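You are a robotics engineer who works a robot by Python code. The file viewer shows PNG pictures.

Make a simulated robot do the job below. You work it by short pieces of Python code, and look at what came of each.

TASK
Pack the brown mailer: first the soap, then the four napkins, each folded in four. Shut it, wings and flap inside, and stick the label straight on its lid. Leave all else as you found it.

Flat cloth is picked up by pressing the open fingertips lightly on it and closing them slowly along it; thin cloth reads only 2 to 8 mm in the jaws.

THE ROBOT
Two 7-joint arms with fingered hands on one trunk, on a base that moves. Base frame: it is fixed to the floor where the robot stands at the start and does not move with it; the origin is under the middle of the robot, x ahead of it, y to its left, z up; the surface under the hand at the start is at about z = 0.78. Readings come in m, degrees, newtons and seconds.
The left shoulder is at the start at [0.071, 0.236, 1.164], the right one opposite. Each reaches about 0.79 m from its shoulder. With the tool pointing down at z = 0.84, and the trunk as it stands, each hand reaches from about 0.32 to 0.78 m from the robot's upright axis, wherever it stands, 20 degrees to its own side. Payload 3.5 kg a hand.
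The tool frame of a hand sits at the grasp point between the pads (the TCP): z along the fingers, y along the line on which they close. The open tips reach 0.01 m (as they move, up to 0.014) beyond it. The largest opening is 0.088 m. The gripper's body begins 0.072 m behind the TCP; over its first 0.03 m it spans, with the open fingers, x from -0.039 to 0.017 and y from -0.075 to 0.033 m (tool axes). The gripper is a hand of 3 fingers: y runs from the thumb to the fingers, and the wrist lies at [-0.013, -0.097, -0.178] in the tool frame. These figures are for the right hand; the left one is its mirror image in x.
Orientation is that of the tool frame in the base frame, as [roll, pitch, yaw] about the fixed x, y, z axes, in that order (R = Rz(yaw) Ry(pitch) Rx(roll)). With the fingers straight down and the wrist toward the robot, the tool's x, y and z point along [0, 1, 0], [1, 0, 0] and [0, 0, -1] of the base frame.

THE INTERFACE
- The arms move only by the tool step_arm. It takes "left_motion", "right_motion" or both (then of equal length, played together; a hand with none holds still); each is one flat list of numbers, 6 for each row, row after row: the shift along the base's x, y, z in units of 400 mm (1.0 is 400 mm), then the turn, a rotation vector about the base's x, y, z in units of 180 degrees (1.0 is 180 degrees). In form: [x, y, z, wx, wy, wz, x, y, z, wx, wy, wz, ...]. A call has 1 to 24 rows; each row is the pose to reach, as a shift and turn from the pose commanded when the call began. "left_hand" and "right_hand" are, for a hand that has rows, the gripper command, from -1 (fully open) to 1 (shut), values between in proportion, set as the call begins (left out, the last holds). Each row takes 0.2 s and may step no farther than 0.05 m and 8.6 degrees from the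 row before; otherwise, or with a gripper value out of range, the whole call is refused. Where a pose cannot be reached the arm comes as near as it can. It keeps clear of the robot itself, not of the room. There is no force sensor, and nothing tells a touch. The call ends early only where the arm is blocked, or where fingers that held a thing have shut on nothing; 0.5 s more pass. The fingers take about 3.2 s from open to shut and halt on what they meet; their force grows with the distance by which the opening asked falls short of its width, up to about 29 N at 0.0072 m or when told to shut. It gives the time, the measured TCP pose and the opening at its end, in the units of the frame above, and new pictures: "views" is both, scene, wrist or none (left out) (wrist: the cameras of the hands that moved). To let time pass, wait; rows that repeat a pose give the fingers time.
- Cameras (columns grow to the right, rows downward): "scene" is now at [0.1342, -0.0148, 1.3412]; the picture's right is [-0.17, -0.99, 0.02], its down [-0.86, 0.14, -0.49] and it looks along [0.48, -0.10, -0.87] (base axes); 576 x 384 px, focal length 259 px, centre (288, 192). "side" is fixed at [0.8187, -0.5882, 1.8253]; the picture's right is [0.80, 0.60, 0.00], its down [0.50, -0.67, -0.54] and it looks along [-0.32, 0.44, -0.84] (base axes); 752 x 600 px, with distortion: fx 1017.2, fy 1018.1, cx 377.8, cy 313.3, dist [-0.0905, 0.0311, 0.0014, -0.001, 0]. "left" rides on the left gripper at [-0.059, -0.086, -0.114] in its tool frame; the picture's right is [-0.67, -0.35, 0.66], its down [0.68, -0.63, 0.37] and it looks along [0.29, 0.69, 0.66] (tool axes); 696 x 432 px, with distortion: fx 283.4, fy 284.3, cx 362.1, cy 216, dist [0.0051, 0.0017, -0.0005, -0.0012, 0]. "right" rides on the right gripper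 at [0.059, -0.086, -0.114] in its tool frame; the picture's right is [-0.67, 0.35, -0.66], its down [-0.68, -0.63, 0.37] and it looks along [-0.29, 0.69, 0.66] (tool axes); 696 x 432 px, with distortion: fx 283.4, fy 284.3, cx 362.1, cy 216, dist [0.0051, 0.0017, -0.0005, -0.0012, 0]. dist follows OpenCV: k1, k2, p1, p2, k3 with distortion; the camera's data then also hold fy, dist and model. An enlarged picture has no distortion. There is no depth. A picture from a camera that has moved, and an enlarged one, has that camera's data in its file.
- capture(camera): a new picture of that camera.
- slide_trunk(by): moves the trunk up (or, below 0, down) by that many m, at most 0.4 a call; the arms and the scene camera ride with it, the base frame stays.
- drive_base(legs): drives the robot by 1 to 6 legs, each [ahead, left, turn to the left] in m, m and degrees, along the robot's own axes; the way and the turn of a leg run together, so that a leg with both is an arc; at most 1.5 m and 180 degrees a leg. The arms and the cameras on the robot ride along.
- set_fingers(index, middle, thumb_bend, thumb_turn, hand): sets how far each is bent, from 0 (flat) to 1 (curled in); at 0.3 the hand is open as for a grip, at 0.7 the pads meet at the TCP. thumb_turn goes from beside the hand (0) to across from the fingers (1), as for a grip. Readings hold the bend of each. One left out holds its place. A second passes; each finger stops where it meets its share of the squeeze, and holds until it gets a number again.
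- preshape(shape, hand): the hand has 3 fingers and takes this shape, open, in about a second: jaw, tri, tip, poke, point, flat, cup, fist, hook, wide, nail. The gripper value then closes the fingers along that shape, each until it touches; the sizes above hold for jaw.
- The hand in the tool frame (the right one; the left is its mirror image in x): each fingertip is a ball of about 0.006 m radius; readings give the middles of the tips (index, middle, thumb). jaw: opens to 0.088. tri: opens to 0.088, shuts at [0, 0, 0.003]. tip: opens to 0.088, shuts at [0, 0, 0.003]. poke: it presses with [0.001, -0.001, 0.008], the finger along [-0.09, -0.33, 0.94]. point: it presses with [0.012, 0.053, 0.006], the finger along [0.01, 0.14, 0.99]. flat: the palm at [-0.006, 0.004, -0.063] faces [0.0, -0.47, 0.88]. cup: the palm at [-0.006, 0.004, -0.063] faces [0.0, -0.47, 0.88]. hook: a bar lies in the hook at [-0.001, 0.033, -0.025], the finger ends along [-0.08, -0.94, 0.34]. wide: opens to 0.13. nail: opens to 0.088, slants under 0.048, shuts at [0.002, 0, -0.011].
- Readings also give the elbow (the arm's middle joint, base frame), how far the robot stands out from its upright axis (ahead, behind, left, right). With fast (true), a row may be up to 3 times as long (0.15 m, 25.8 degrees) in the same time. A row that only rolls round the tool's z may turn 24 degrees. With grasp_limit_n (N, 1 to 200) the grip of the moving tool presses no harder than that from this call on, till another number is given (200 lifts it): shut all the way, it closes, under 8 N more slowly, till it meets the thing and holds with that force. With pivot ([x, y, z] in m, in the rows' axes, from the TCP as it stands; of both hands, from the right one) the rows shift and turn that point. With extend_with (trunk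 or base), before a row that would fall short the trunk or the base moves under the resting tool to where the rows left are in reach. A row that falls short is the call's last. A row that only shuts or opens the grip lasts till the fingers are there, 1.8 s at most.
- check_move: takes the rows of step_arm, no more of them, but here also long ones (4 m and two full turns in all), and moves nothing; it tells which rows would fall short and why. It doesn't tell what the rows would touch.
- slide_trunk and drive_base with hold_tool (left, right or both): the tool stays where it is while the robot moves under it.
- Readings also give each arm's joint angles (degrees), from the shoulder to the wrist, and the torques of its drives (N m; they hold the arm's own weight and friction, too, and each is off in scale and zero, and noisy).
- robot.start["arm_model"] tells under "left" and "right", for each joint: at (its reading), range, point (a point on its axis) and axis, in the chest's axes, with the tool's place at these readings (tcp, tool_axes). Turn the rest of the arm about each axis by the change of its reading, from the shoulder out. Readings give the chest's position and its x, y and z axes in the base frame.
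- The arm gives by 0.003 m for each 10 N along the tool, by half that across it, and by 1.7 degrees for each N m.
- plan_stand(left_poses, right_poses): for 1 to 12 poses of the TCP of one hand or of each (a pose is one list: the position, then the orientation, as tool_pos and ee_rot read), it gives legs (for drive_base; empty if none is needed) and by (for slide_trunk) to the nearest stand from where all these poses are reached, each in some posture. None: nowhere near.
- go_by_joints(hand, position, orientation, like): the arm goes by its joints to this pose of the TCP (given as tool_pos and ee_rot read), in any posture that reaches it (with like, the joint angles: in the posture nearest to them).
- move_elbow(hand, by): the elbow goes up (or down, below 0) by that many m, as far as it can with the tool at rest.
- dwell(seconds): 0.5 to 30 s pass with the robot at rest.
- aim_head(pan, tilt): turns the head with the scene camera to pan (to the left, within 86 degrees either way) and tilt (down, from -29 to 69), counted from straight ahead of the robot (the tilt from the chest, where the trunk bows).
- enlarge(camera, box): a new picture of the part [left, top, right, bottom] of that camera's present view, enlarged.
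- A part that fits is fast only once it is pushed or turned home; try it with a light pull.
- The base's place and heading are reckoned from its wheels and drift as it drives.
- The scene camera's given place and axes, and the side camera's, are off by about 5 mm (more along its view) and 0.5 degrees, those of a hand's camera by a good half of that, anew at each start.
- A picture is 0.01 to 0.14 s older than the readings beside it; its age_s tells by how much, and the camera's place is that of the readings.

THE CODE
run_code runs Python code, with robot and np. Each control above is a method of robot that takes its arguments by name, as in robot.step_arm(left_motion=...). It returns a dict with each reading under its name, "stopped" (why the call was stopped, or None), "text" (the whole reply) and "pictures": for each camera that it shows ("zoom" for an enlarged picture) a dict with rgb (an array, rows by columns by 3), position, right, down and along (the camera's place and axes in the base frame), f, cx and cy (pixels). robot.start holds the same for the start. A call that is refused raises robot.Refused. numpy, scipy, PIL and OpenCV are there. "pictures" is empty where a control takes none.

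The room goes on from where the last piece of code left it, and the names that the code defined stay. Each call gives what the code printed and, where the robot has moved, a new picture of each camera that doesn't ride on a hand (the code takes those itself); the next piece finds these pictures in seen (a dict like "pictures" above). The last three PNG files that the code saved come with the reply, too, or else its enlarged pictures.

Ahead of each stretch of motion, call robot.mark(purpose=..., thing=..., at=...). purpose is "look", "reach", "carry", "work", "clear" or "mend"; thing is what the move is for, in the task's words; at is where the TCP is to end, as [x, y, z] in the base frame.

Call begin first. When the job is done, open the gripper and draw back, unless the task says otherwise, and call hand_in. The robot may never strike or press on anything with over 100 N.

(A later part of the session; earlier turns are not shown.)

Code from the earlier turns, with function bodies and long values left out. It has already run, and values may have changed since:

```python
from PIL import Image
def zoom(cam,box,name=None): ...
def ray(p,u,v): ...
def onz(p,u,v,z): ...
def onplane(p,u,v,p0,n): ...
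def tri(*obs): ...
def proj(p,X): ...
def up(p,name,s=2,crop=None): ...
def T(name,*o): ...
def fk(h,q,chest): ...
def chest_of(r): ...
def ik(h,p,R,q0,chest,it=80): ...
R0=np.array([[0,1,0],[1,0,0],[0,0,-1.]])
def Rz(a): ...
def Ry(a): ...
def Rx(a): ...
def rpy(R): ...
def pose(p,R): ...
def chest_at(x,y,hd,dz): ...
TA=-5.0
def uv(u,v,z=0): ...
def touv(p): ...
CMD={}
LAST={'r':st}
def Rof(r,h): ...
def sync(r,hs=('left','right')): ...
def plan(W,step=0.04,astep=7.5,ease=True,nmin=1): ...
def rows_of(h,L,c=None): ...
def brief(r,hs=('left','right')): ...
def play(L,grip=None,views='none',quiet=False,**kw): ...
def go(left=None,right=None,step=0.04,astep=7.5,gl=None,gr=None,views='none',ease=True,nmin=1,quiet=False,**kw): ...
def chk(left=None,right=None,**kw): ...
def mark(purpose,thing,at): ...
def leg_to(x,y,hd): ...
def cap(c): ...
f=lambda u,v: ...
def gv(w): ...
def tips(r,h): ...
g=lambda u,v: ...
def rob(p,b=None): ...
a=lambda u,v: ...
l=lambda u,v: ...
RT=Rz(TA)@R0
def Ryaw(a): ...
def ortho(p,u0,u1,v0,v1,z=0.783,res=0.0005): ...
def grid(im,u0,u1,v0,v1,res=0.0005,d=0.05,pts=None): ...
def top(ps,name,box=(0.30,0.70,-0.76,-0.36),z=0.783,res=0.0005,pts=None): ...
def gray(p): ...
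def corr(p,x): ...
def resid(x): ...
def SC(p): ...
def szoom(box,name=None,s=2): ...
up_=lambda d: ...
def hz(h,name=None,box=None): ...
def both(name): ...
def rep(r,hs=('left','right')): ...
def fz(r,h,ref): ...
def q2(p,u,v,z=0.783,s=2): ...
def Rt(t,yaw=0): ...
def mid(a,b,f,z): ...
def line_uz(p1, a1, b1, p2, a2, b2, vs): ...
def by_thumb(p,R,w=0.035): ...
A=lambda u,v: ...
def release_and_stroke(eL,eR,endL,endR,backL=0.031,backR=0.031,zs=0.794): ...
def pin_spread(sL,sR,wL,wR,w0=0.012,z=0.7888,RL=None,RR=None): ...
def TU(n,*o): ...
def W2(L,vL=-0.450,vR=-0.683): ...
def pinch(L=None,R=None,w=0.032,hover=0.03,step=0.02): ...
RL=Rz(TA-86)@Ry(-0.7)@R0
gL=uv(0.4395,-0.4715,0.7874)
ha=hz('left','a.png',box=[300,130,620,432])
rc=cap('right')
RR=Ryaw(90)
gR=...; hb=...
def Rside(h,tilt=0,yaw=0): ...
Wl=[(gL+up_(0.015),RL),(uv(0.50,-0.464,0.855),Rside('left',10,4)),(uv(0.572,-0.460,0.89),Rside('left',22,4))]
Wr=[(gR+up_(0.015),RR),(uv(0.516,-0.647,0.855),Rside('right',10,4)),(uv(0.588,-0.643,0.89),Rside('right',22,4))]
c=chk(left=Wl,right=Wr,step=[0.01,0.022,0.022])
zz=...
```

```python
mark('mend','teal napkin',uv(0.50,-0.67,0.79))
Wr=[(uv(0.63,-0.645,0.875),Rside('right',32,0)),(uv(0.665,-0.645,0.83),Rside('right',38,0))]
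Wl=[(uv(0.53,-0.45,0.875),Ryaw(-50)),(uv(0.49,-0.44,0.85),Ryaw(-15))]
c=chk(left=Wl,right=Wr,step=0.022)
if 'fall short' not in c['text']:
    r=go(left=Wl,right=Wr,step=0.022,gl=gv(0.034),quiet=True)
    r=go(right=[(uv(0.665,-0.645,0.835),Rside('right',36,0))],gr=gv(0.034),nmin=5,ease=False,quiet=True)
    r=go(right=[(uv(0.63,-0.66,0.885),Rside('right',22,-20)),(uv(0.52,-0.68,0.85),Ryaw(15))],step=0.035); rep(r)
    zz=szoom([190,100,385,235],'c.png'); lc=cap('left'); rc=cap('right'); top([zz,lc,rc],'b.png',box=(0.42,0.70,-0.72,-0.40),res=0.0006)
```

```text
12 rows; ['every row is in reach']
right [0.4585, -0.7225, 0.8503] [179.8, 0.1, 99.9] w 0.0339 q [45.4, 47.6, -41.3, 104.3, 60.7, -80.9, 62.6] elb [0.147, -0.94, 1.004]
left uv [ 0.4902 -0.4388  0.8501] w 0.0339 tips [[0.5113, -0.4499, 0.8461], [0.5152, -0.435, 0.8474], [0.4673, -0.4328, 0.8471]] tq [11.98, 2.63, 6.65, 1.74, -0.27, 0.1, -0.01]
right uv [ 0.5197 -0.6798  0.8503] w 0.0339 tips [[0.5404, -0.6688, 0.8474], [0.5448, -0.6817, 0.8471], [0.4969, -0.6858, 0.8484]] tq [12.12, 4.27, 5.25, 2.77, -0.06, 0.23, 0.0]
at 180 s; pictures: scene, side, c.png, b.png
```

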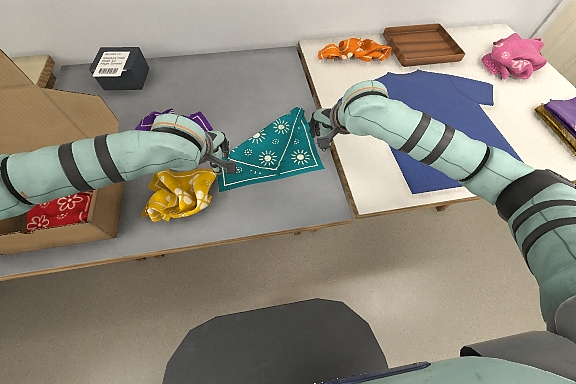

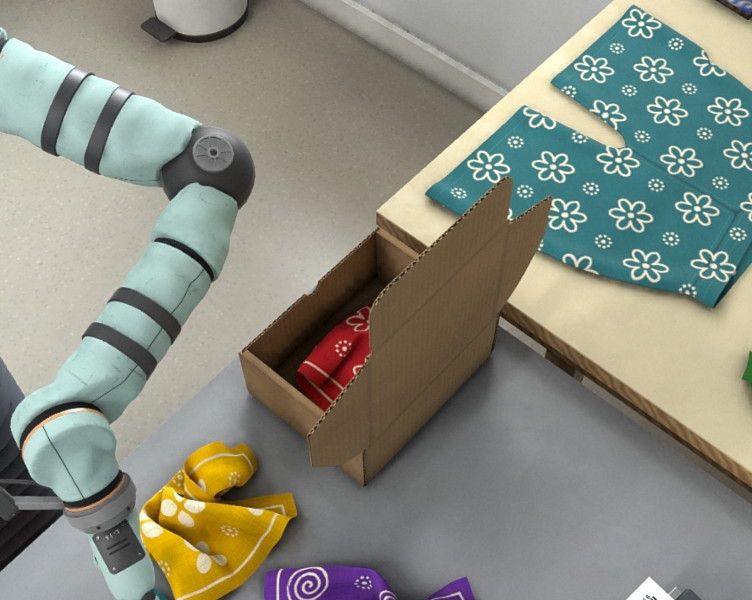

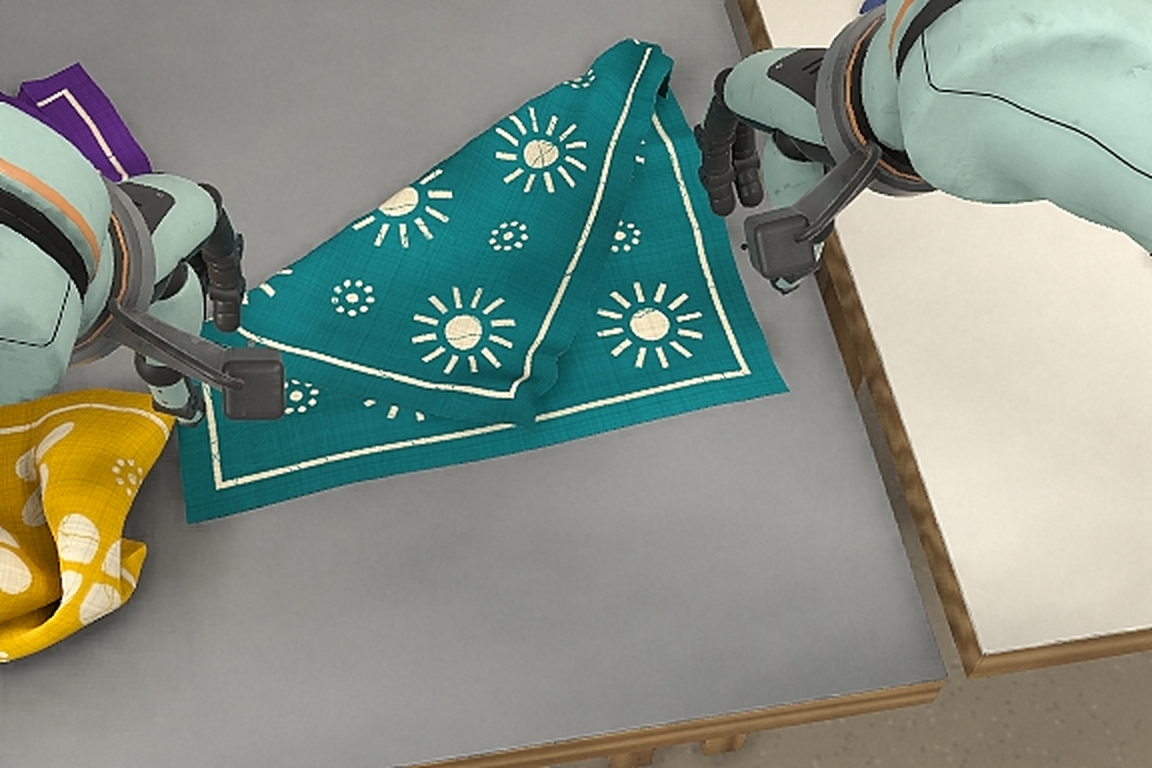

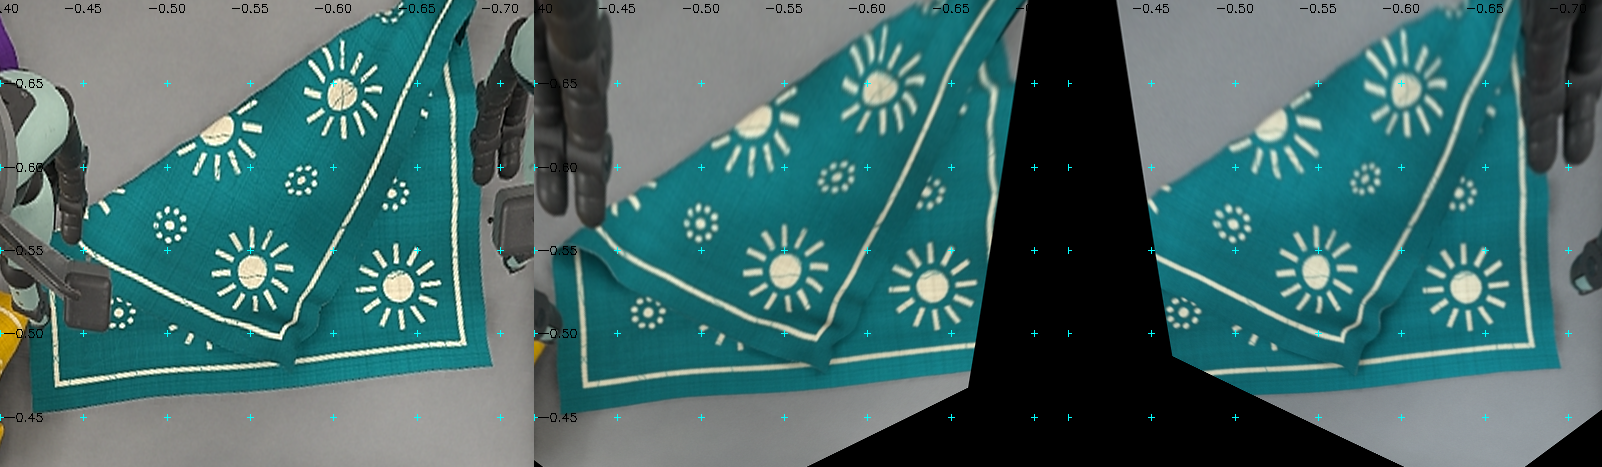

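```python
def edge_pinch(C,D,side=0.024,s=0.006,w=0.036,z=0.7872):
    C,D=np.array(C),np.array(D); t=(D-C)/np.linalg.norm(D-C); n=np.array([-t[1],t[0]]); yaw=np.degrees(np.arctan2(n[1],n[0]))
    a=C+n*(s+w/2+0.0063)+t*side; b=D+n*(s+w/2+0.0063)-t*side
    return (uv(a[0],a[1],z),Rt(-0.8,yaw)),(uv(b[0],b[1],z),Rt(-0.2,yaw))
PL,PR=edge_pinch((0.453,-0.419),(0.480,-0.695))
r=pinch(L=PL,R=PR,w=0.036)
ha,hb=both('a.png'); zz=szoom([190,100,385,235],'c.png')
```

```text
left uv [ 0.4854 -0.4389  0.7901] w 0.0354 tips [[0.5094, -0.4415, 0.7867], [0.5074, -0.4265, 0.7876], [0.4614, -0.4411, 0.7883]] tq [8.78, 2.65, 3.18, 0.7, 0.39, 0.06, -0.15]
right uv [ 0.5072 -0.668   0.7898] w 0.0362 tips [[0.5308, -0.6613, 0.7872], [0.5317, -0.6754, 0.7875], [0.4837, -0.6703, 0.7878]] tq [8.23, 3.14, 2.8, 1.93, 0.35, -0.11, -0.03]
left uv [ 0.4848 -0.4392  0.7901] w 0.0012 tips [[0.4874, -0.445, 0.7868], [0.4867, -0.4306, 0.787], [0.4754, -0.4421, 0.7876]] tq [8.94, 2.99, 3.64, 0.86, -0.05, -0.15, -0.07]
right uv [ 0.5068 -0.6672  0.7901] w 0.0 tips [[0.508, -0.6618, 0.7874], [0.5075, -0.6771, 0.787], [0.4983, -0.6692, 0.7866]] tq [7.9, 4.38, 3.33, 1.57, -0.24, -0.41, -0.04]
at 185 s; pictures: scene, side, a.png, c.png
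```

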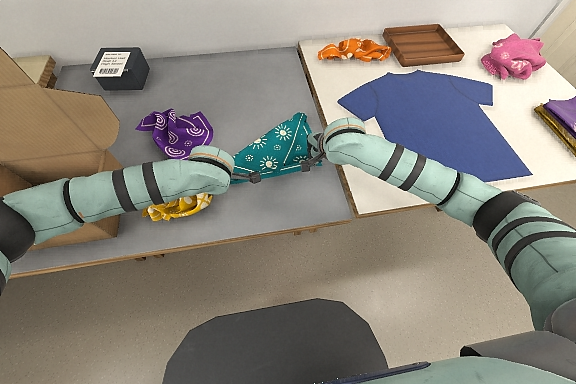

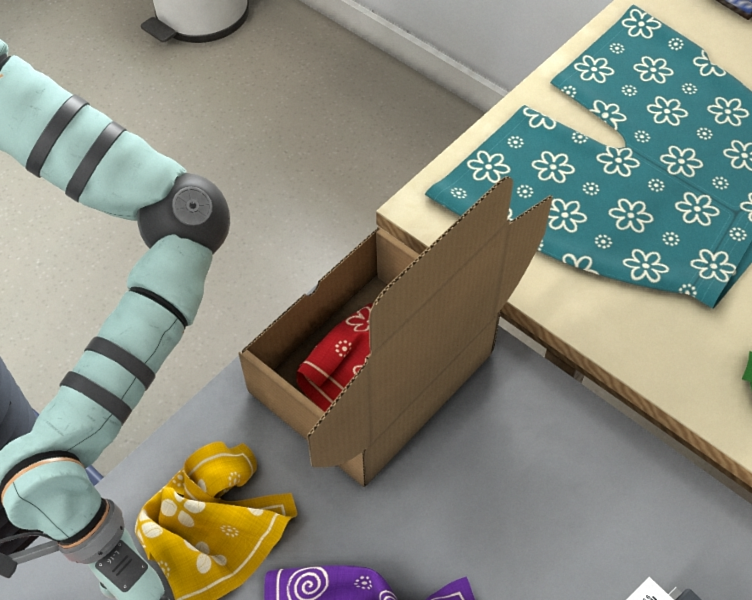

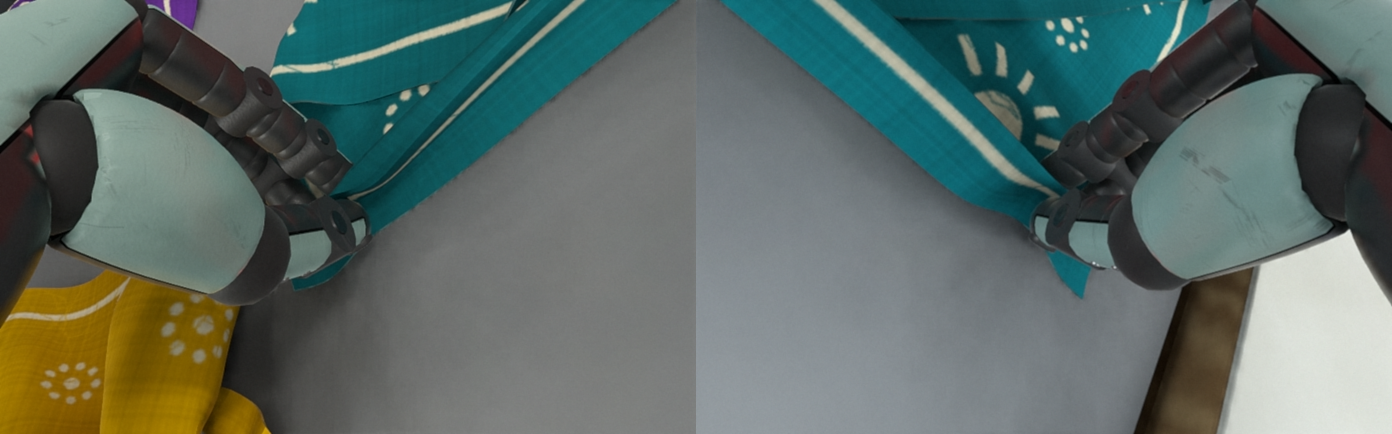

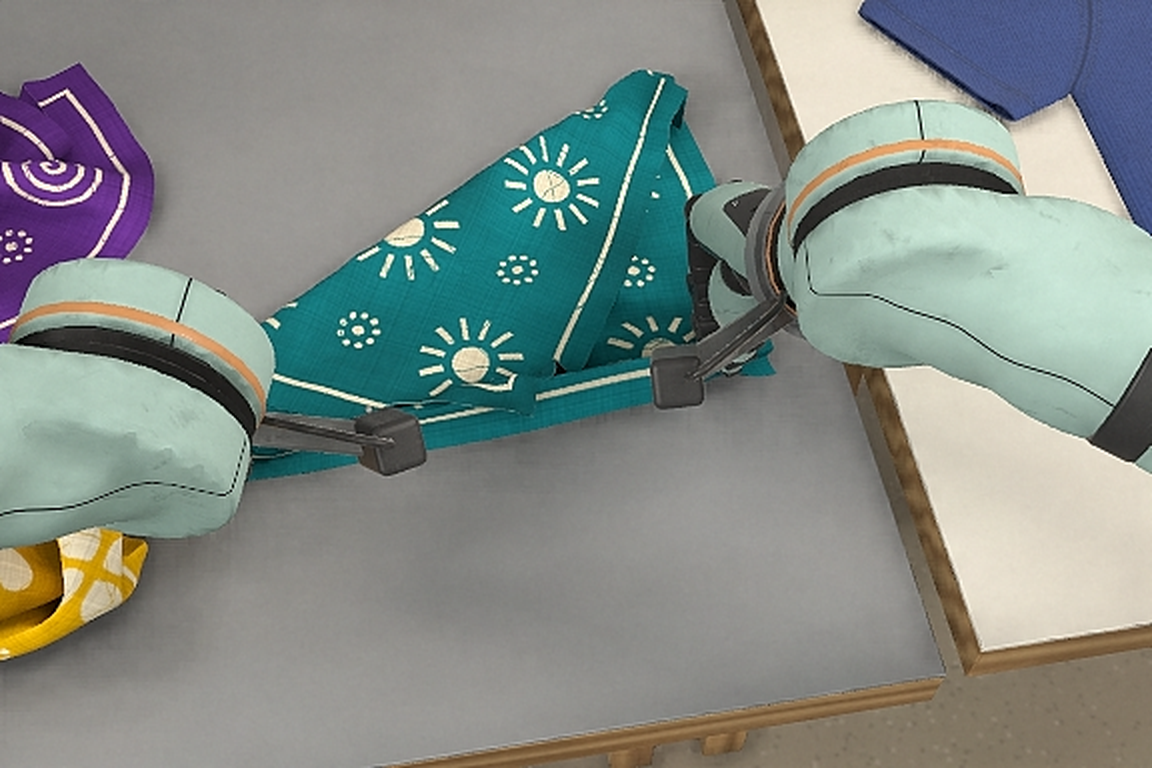

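```python
pL,pR=CMD['left'][0],CMD['right'][0]
Wl=[(pL+uv(0,-0.001,0.018),None),(uv(0.50,-0.448,0.90),Rt(0,3)),(uv(0.49,-0.456,1.05),RT)]
Wr=[(pR+uv(0,0.001,0.018),None),(uv(0.512,-0.674,0.90),Rt(0,3)),(uv(0.49,-0.682,1.05),RT)]
c=chk(left=Wl,right=Wr,step=[0.01,0.025,0.035])
if 'fall short' not in c['text']:
    r=go(left=Wl,right=Wr,step=[0.01,0.025,0.035],gl=1,gr=1,grasp_limit_n=20); rep(r)
    zz=szoom([170,40,430,230],'c.png'); lc=cap('left'); rc=cap('right'); Image.fromarray(np.hstack([lc['rgb'],rc['rgb']])).save('a.png')
```

```text
12 rows; ['every row is in reach']
left [0.4483, -0.4958, 1.0502] [179.8, 0.0, 84.8] w 0.0 q [89.0, 43.8, -59.3, 109.5, 95.8, -117.0, 118.1] elb [0.317, -0.193, 1.175]
right [0.4286, -0.7216, 1.0505] [-180.0, 0.1, 85.1] w 0.0 q [66.8, 55.3, -34.6, 117.5, 96.5, -122.9, 102.3] elb [0.194, -0.949, 1.11]
left uv [ 0.4898 -0.4548  1.0502] w 0.0 tips [[0.4915, -0.4602, 1.0468], [0.4876, -0.4445, 1.0478], [0.4835, -0.4556, 1.0489]] tq [12.66, 2.58, 6.43, -0.37, -0.39, -0.13, -0.06]
right uv [ 0.4899 -0.6815  1.0505] w 0.0 tips [[0.4898, -0.6771, 1.0478], [0.4901, -0.69, 1.0474], [0.4816, -0.6823, 1.0487]] tq [11.71, 4.35, 5.39, 0.7, -0.36, -0.03, -0.02]
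at 189 s; pictures: scene, side, c.png, a.png
```

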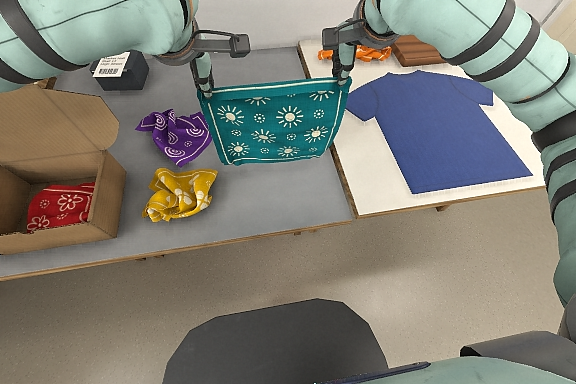

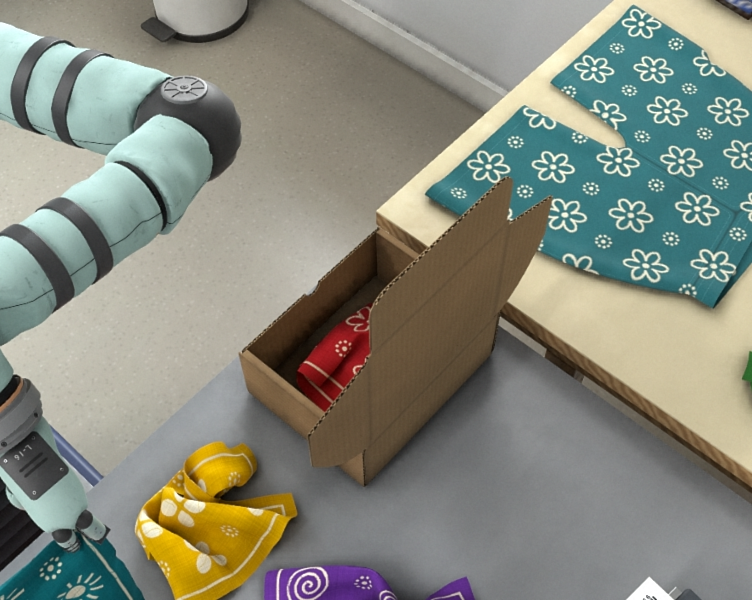

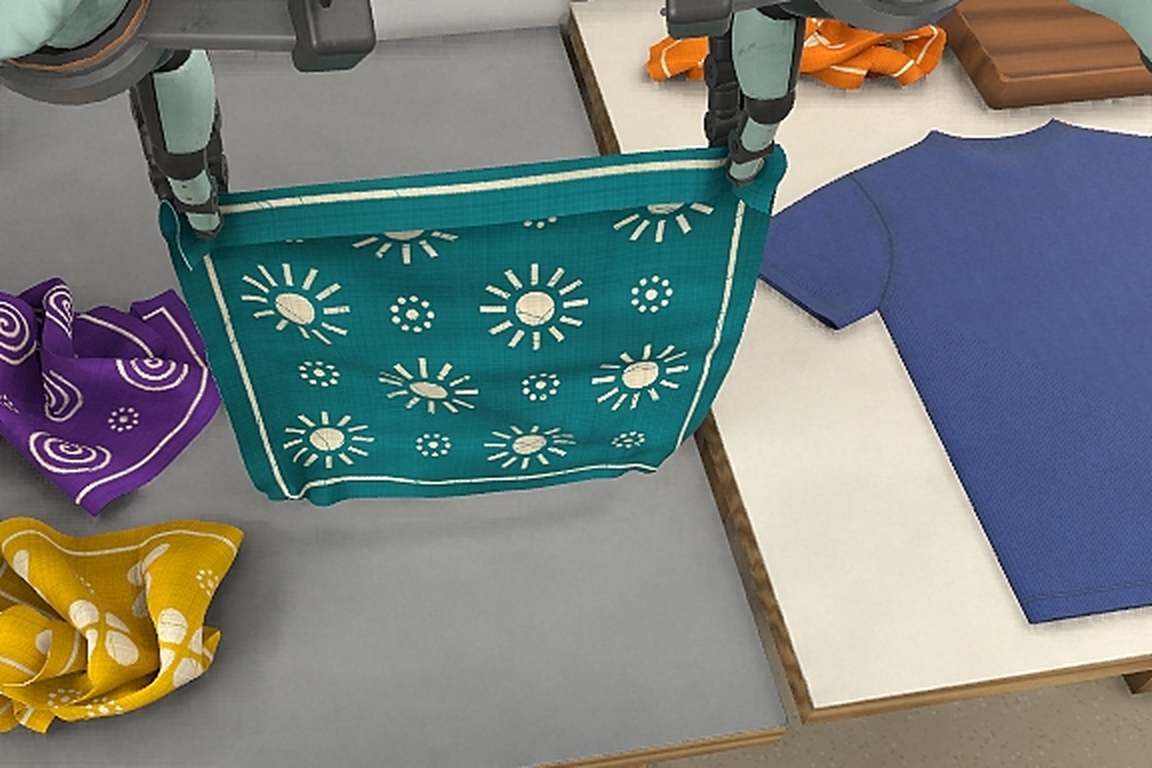

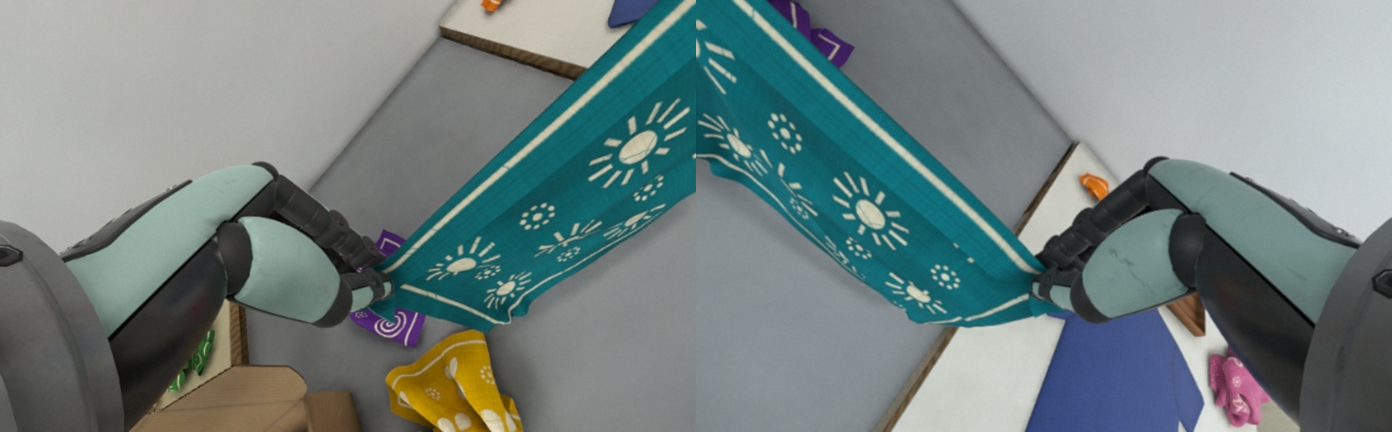

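```python
vL,vR=-0.456,-0.682
Wl,Wr=W2([(0.37,1.035,15),(0.30,0.97,25),(0.298,0.885,26),(0.37,0.86,20),(0.48,0.862,10),(0.59,0.868,4)],vL,vR)
stp=[0.035,0.03,0.025,0.02,0.022,0.022]
c=chk(left=Wl,right=Wr,step=stp)
if 'fall short' not in c['text']:
    mark('work','teal napkin',Wr[-1][0])
    r=go(left=Wl,right=Wr,step=stp); rep(r)
    zz=szoom([190,100,385,235],'c.png'); top([zz],'b.png')
```

```text
26 rows; ['every row is in reach']
left [0.5485, -0.5042, 0.8678] [-176.0, 0.0, 85.1] w 0.0 q [74.7, 29.4, -64.7, 75.8, 67.3, -85.5, 88.9] elb [0.311, -0.24, 1.073]
right [0.5275, -0.7302, 0.8675] [-176.0, 0.2, 85.0] w 0.0 q [56.8, 38.9, -41.3, 85.0, 63.6, -90.2, 71.5] elb [0.201, -0.893, 1.022]
left uv [ 0.5904 -0.4545  0.8678] w 0.0 tips [[0.5918, -0.4599, 0.8643], [0.5879, -0.4442, 0.8656], [0.584, -0.4553, 0.8669]] tq [14.48, 2.98, 5.62, 1.94, -0.37, 0.05, 0.01]
right uv [ 0.5891 -0.6814  0.8675] w 0.0 tips [[0.5888, -0.6771, 0.8648], [0.5892, -0.6897, 0.8645], [0.5807, -0.6823, 0.8663]] tq [13.51, 5.09, 5.0, 3.1, -0.3, 0.17, 0.05]
at 197 s; pictures: scene, side, c.png, b.png
```

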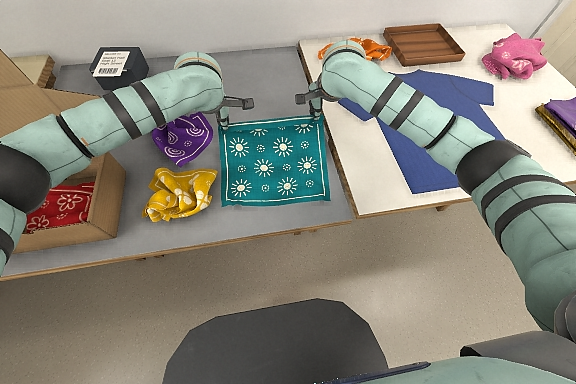

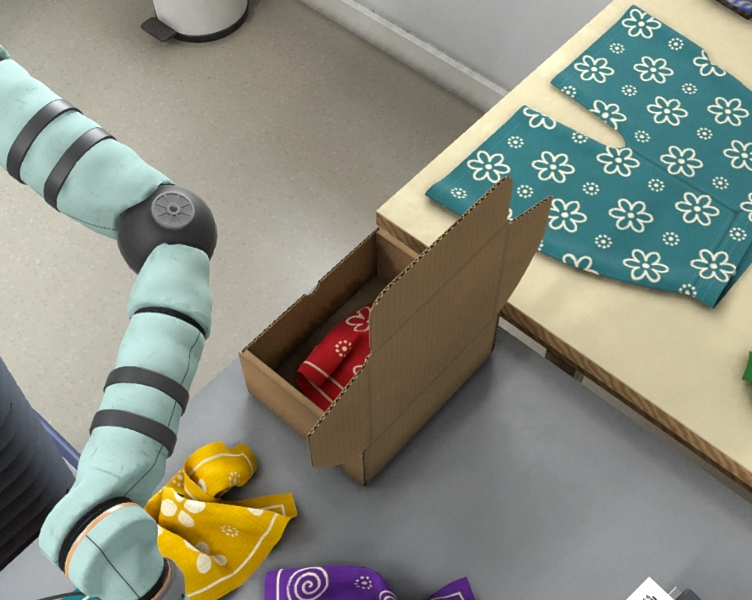

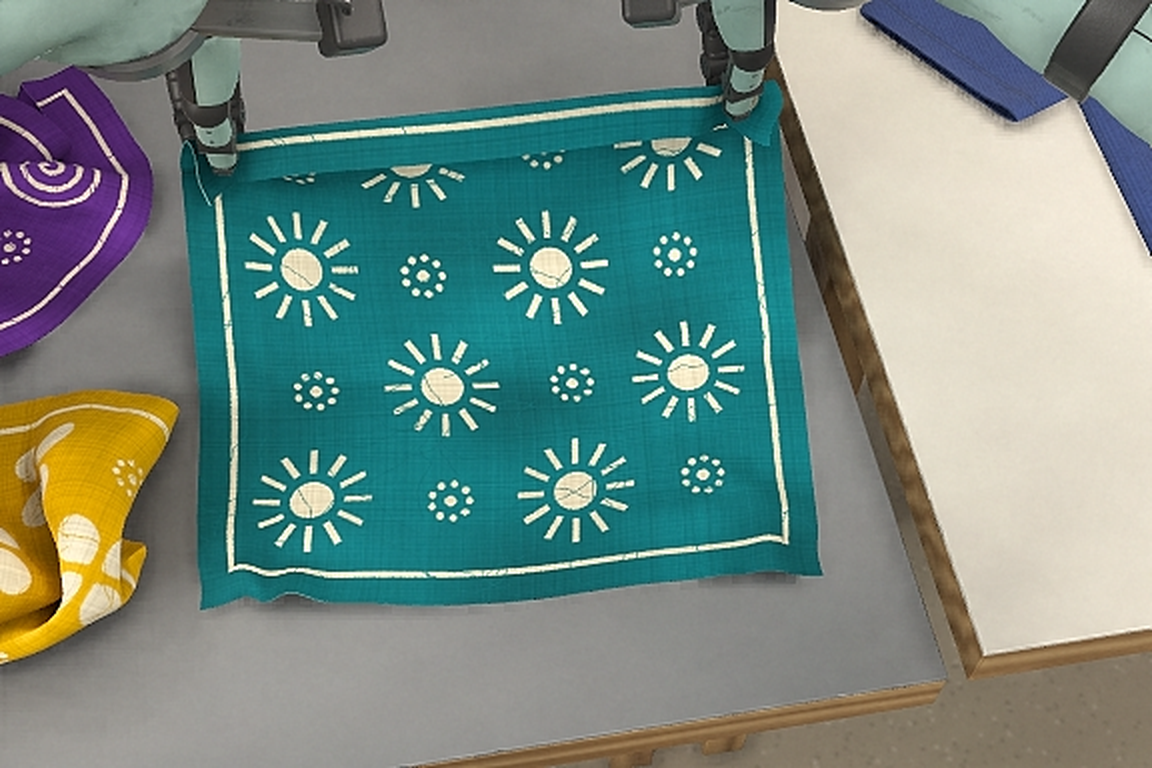

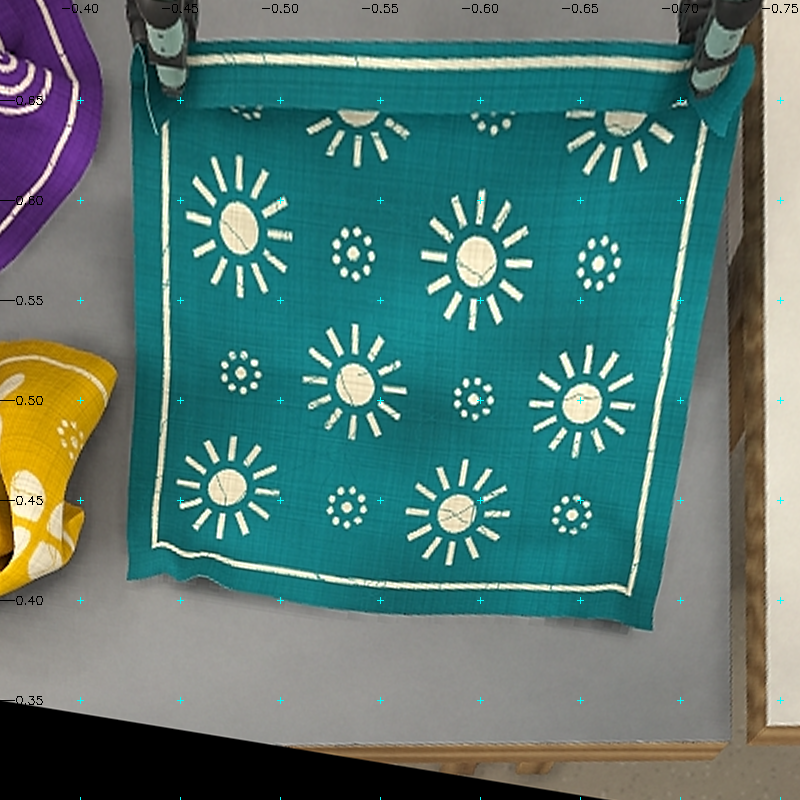

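```python
rep(LAST['r'])
lc=cap('left'); rc=cap('right'); Image.fromarray(np.hstack([lc['rgb'],rc['rgb']])).save('a.png')
for h,p,px in (('left',lc,(301,269)),('right',rc,(675,254))):
    print(h,[proj(p,onz(zz,px[0]/2,px[1]/2,z))[0].round(0) for z in (0.80,0.82,0.84)])
```

```text
left uv [ 0.5904 -0.4545  0.8678] w 0.0 tips [[0.5918, -0.4599, 0.8643], [0.5879, -0.4442, 0.8656], [0.584, -0.4553, 0.8669]] tq [14.48, 2.98, 5.62, 1.94, -0.37, 0.05, 0.01]
right uv [ 0.5891 -0.6814  0.8675] w 0.0 tips [[0.5888, -0.6771, 0.8648], [0.5892, -0.6897, 0.8645], [0.5807, -0.6823, 0.8663]] tq [13.51, 5.09, 5.0, 3.1, -0.3, 0.17, 0.05]
left [array([478., 287.]), array([487., 306.]), array([501., 332.])]
right [array([230., 308.]), array([211., 326.]), array([183., 353.])]
at 197 s; pictures: a.png
```

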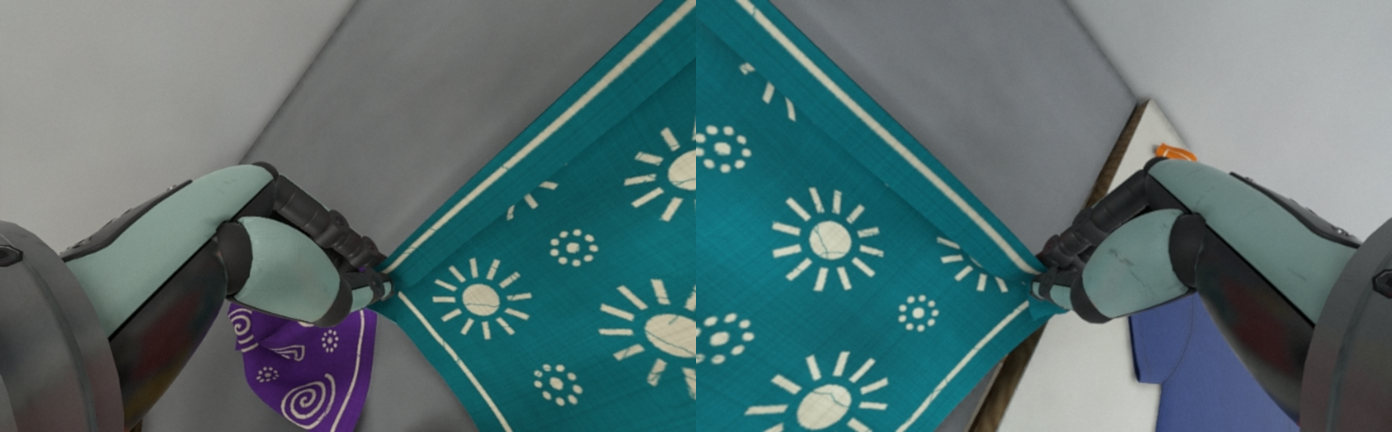

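```python
a=TU('sunL',(zz,301/2,269/2),(lc,481,299)); b=TU('dotR',(zz,675/2,254/2),(rc,918-696,313))
dL=np.linalg.norm((a-[0.587,0,0.865])[[0,2]]); dR=np.linalg.norm((b-[0.585,0,0.865])[[0,2]]); sL=0.114-dL; sR=0.112-dR; print(dL,dR,sL,sR)
```

```text
sunL [ 0.5608 -0.4808  0.8128] [0.0007, 0.0007]
dotR [ 0.5482 -0.6529  0.8075] [0.0004, 0.0004]
0.058425707452866044 0.06826522632850175 0.05557429254713396 0.04373477367149825
at 197 s; pictures: none, as the robot has not moved
```

```python
Wl=[(uv(0.545,-0.454,0.866),Rt(10,-3)),(uv(0.49,-0.451,0.838),Rt(22,-6)),(uv(0.462,-0.449,0.816),Rt(28,-7)),(uv(0.460,-0.449,0.803),Rt(28,-7))]
Wr=[(uv(0.522,-0.677,0.872),Rt(10,-3)),(uv(0.458,-0.671,0.842),Rt(22,-6)),(uv(0.427,-0.668,0.816),Rt(28,-7)),(uv(0.425,-0.668,0.803),Rt(28,-7))]
stp=[0.02,0.02,0.016,0.01]
c=chk(left=Wl,right=Wr,step=stp)
if 'fall short' not in c['text']:
    mark('work','teal napkin',Wr[-1][0])
    r=go(left=Wl,right=Wr,step=stp); rep(r)
    zz=szoom([190,120,385,255],'c.png'); top([zz],'b.png',z=0.785); lc=cap('left'); rc=cap('right'); Image.fromarray(np.hstack([lc['rgb'],rc['rgb']])).save('a.png')
```

```text
13 rows; ['every row is in reach']
left [0.4189, -0.4865, 0.8028] [-151.8, 0.0, 78.0] w 0.0 q [67.8, 32.0, -67.5, 85.8, 88.9, -96.4, 88.5] elb [0.296, -0.215, 1.044]
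right [0.3644, -0.7015, 0.8025] [-151.7, 0.0, 78.0] w 0.0 q [46.3, 42.6, -46.0, 102.9, 86.3, -113.0, 99.0] elb [0.157, -0.918, 0.991]
left uv [ 0.4597 -0.4481  0.8028] w 0.0 tips [[0.4589, -0.4535, 0.799], [0.4578, -0.4375, 0.8018], [0.4535, -0.4482, 0.8046]] tq [12.93, 1.88, 5.7, 2.14, -0.12, 0.09, -0.02]
right uv [ 0.4242 -0.6671  0.8025] w 0.0 tips [[0.4233, -0.6625, 0.8002], [0.4226, -0.675, 0.7992], [0.416, -0.6669, 0.8049]] tq [11.13, 4.38, 5.06, 3.39, -0.07, 0.13, -0.01]
at 200 s; pictures: scene, side, c.png, b.png, a.png
```

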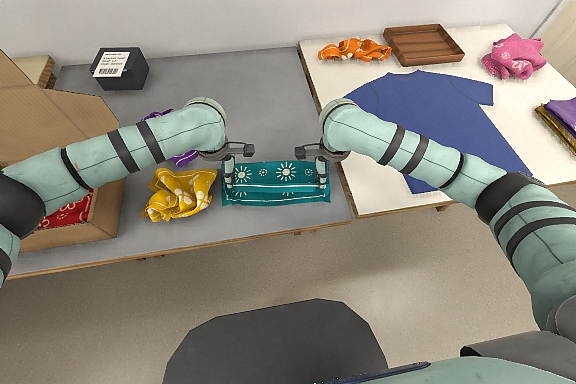

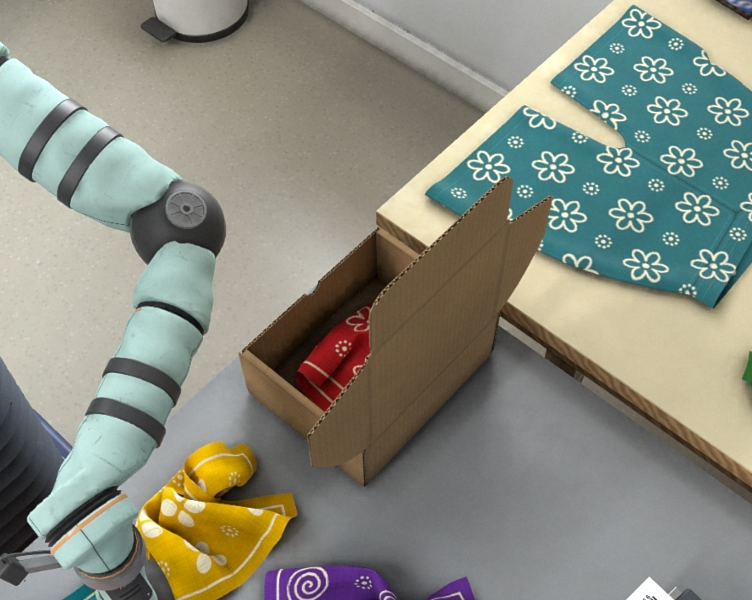

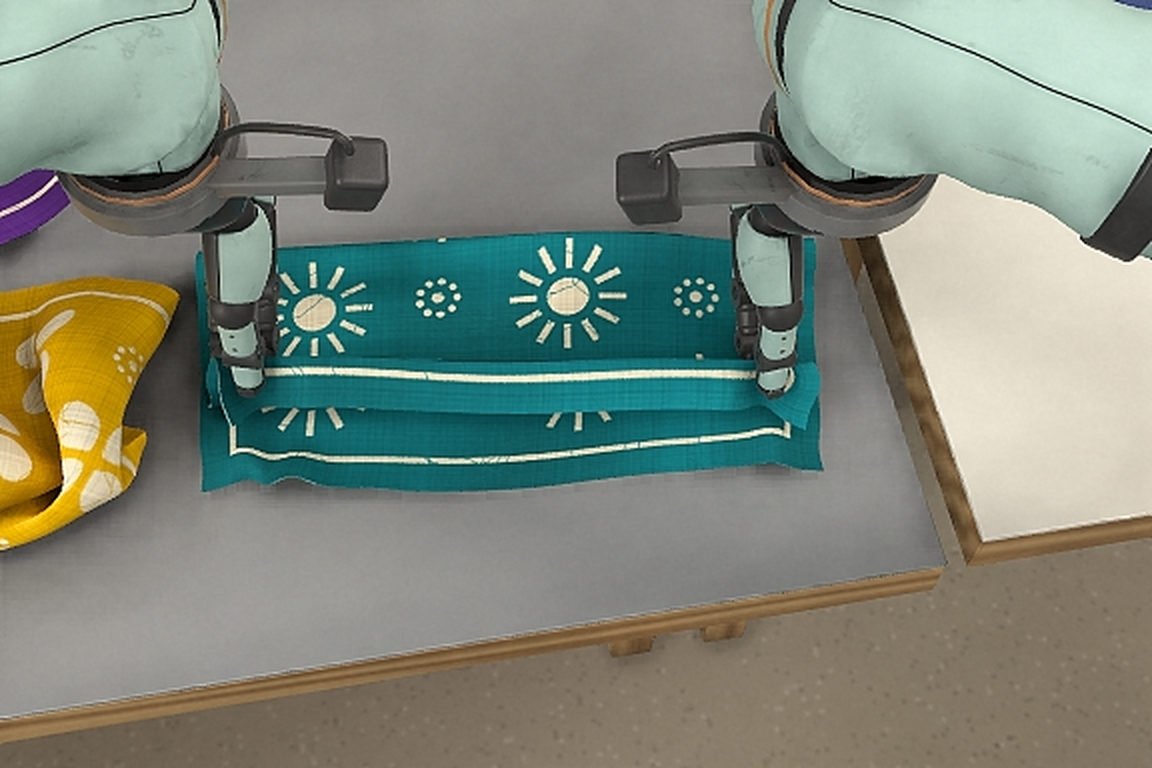

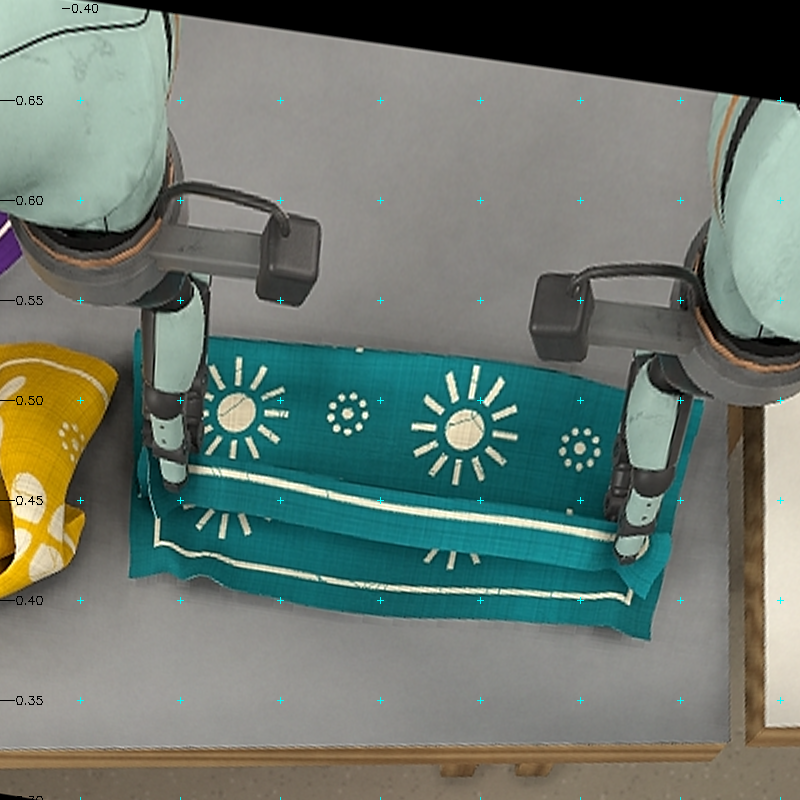

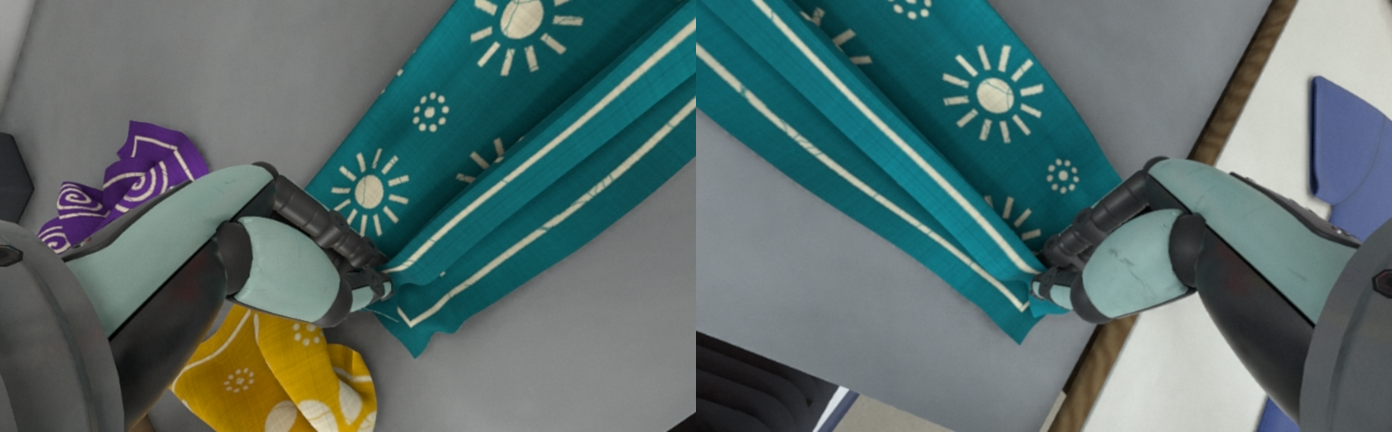

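```python
print(CMD)
print(LAST['r']['text'])
p=szoom([130,100,450,330],'a.png')
```

```text
{'left': (array([ 0.4191, -0.4874,  0.803 ]), array([[ 0.2079,  0.8637, -0.4592],
       [ 0.9781, -0.1836,  0.0976],
       [ 0.    , -0.4695, -0.8829]])), 'right': (array([ 0.3652, -0.7025,  0.803 ]), array([[ 0.2079,  0.8637, -0.4592],
       [ 0.9781, -0.1836,  0.0976],
       [ 0.    , -0.4695, -0.8829]]))}
time_s: 200.2
left_tool_pos: [0.4189, -0.4865, 0.8028]
left_ee_rot: [-151.8, 0.0, 78.0]
left_width: 0.0
left_shape: jaw
left_bend: [0.7, 0.72, 0.68, 1.0]
left_fingertips: [[-0.0054, 0.0017, 0.0034], [0.0103, -0.0023, 0.0024], [-0.0008, -0.0063, 0.0013]]
left_joint angles: [67.8, 32.0, -67.5, 85.8, 88.9, -96.4, 88.5]
left_joint torques: [12.93, 1.88, 5.7, 2.14, -0.12, 0.09, -0.02]
left_elbow: [0.296, -0.215, 1.044]
right_tool_pos: [0.3644, -0.7015, 0.8025]
right_ee_rot: [-151.7, 0.0, 78.0]
right_width: 0.0
right_shape: jaw
right_bend: [0.71, 0.72, 0.68, 1.0]
right_fingertips: [[0.0044, -0.0001, 0.0027], [-0.0081, 0.0011, 0.0032], [-0.0008, -0.0083, 0.0018]]
right_joint angles: [46.3, 42.6, -46.0, 102.9, 86.3, -113.0, 99.0]
right_joint torques: [11.13, 4.38, 5.06, 3.39, -0.07, 0.13, -0.01]
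right_elbow: [0.157, -0.918, 0.991]
left joints allow a turn about the tool's z of: [100.0, -90.0]
right joints allow a turn about the tool's z of: [90.0, -130.0]
trunk travel left (down, up): [-0.233, 0.221]
robot x, y, heading: [-0.0667, -0.5017, -5.3]
stands out: [0.55, 0.26, 0.38, 0.47]
chest position: [-0.0539, -0.5009, 1.1566]
chest axes: [[0.987, -0.089, -0.1335], [0.0899, 0.996, 0.0004], [0.1329, -0.0124, 0.991]]
head pan, tilt: [-9.8, 53.0]
at 200 s; pictures: a.png
```

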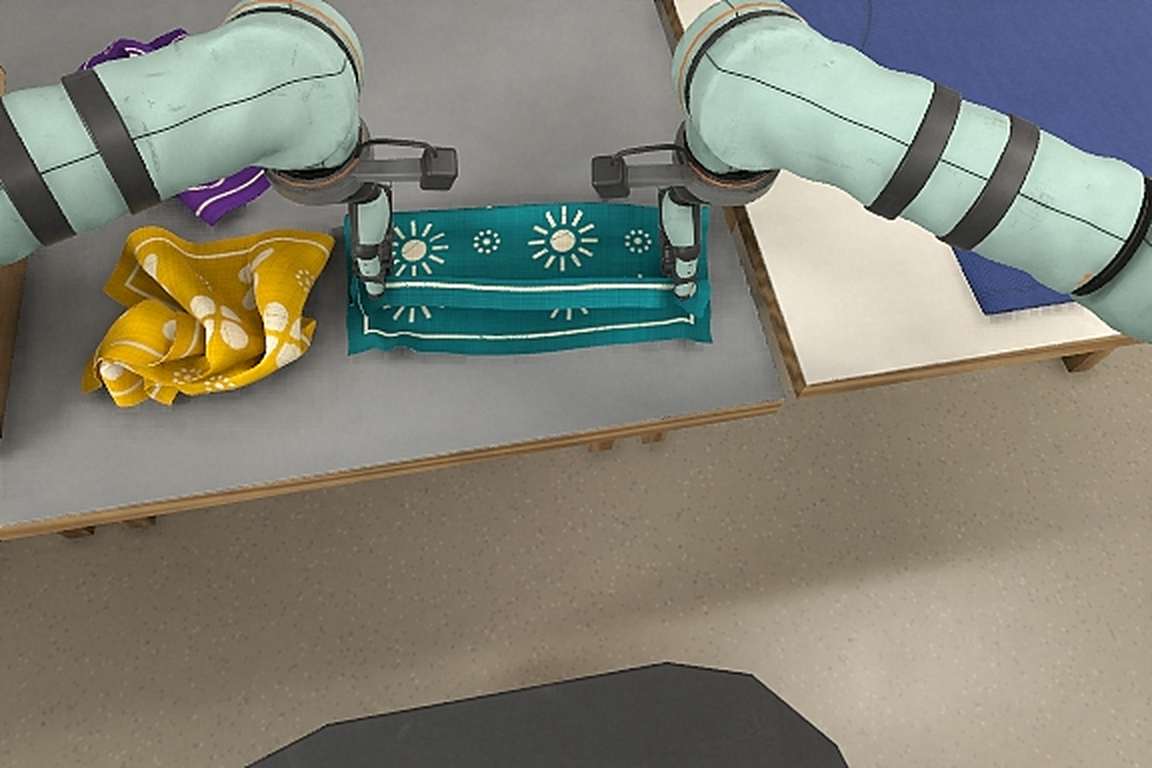

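```python
a,b=both('a.png')
pl=cap('left');pr=cap('right')
Image.fromarray(np.hstack([pl['rgb'],pr['rgb']])).save('b.png')
top(p,'c.png',box=(0.30,0.62,-0.76,-0.36))
```

```text
at 200 s; pictures: a.png, b.png, c.png
```

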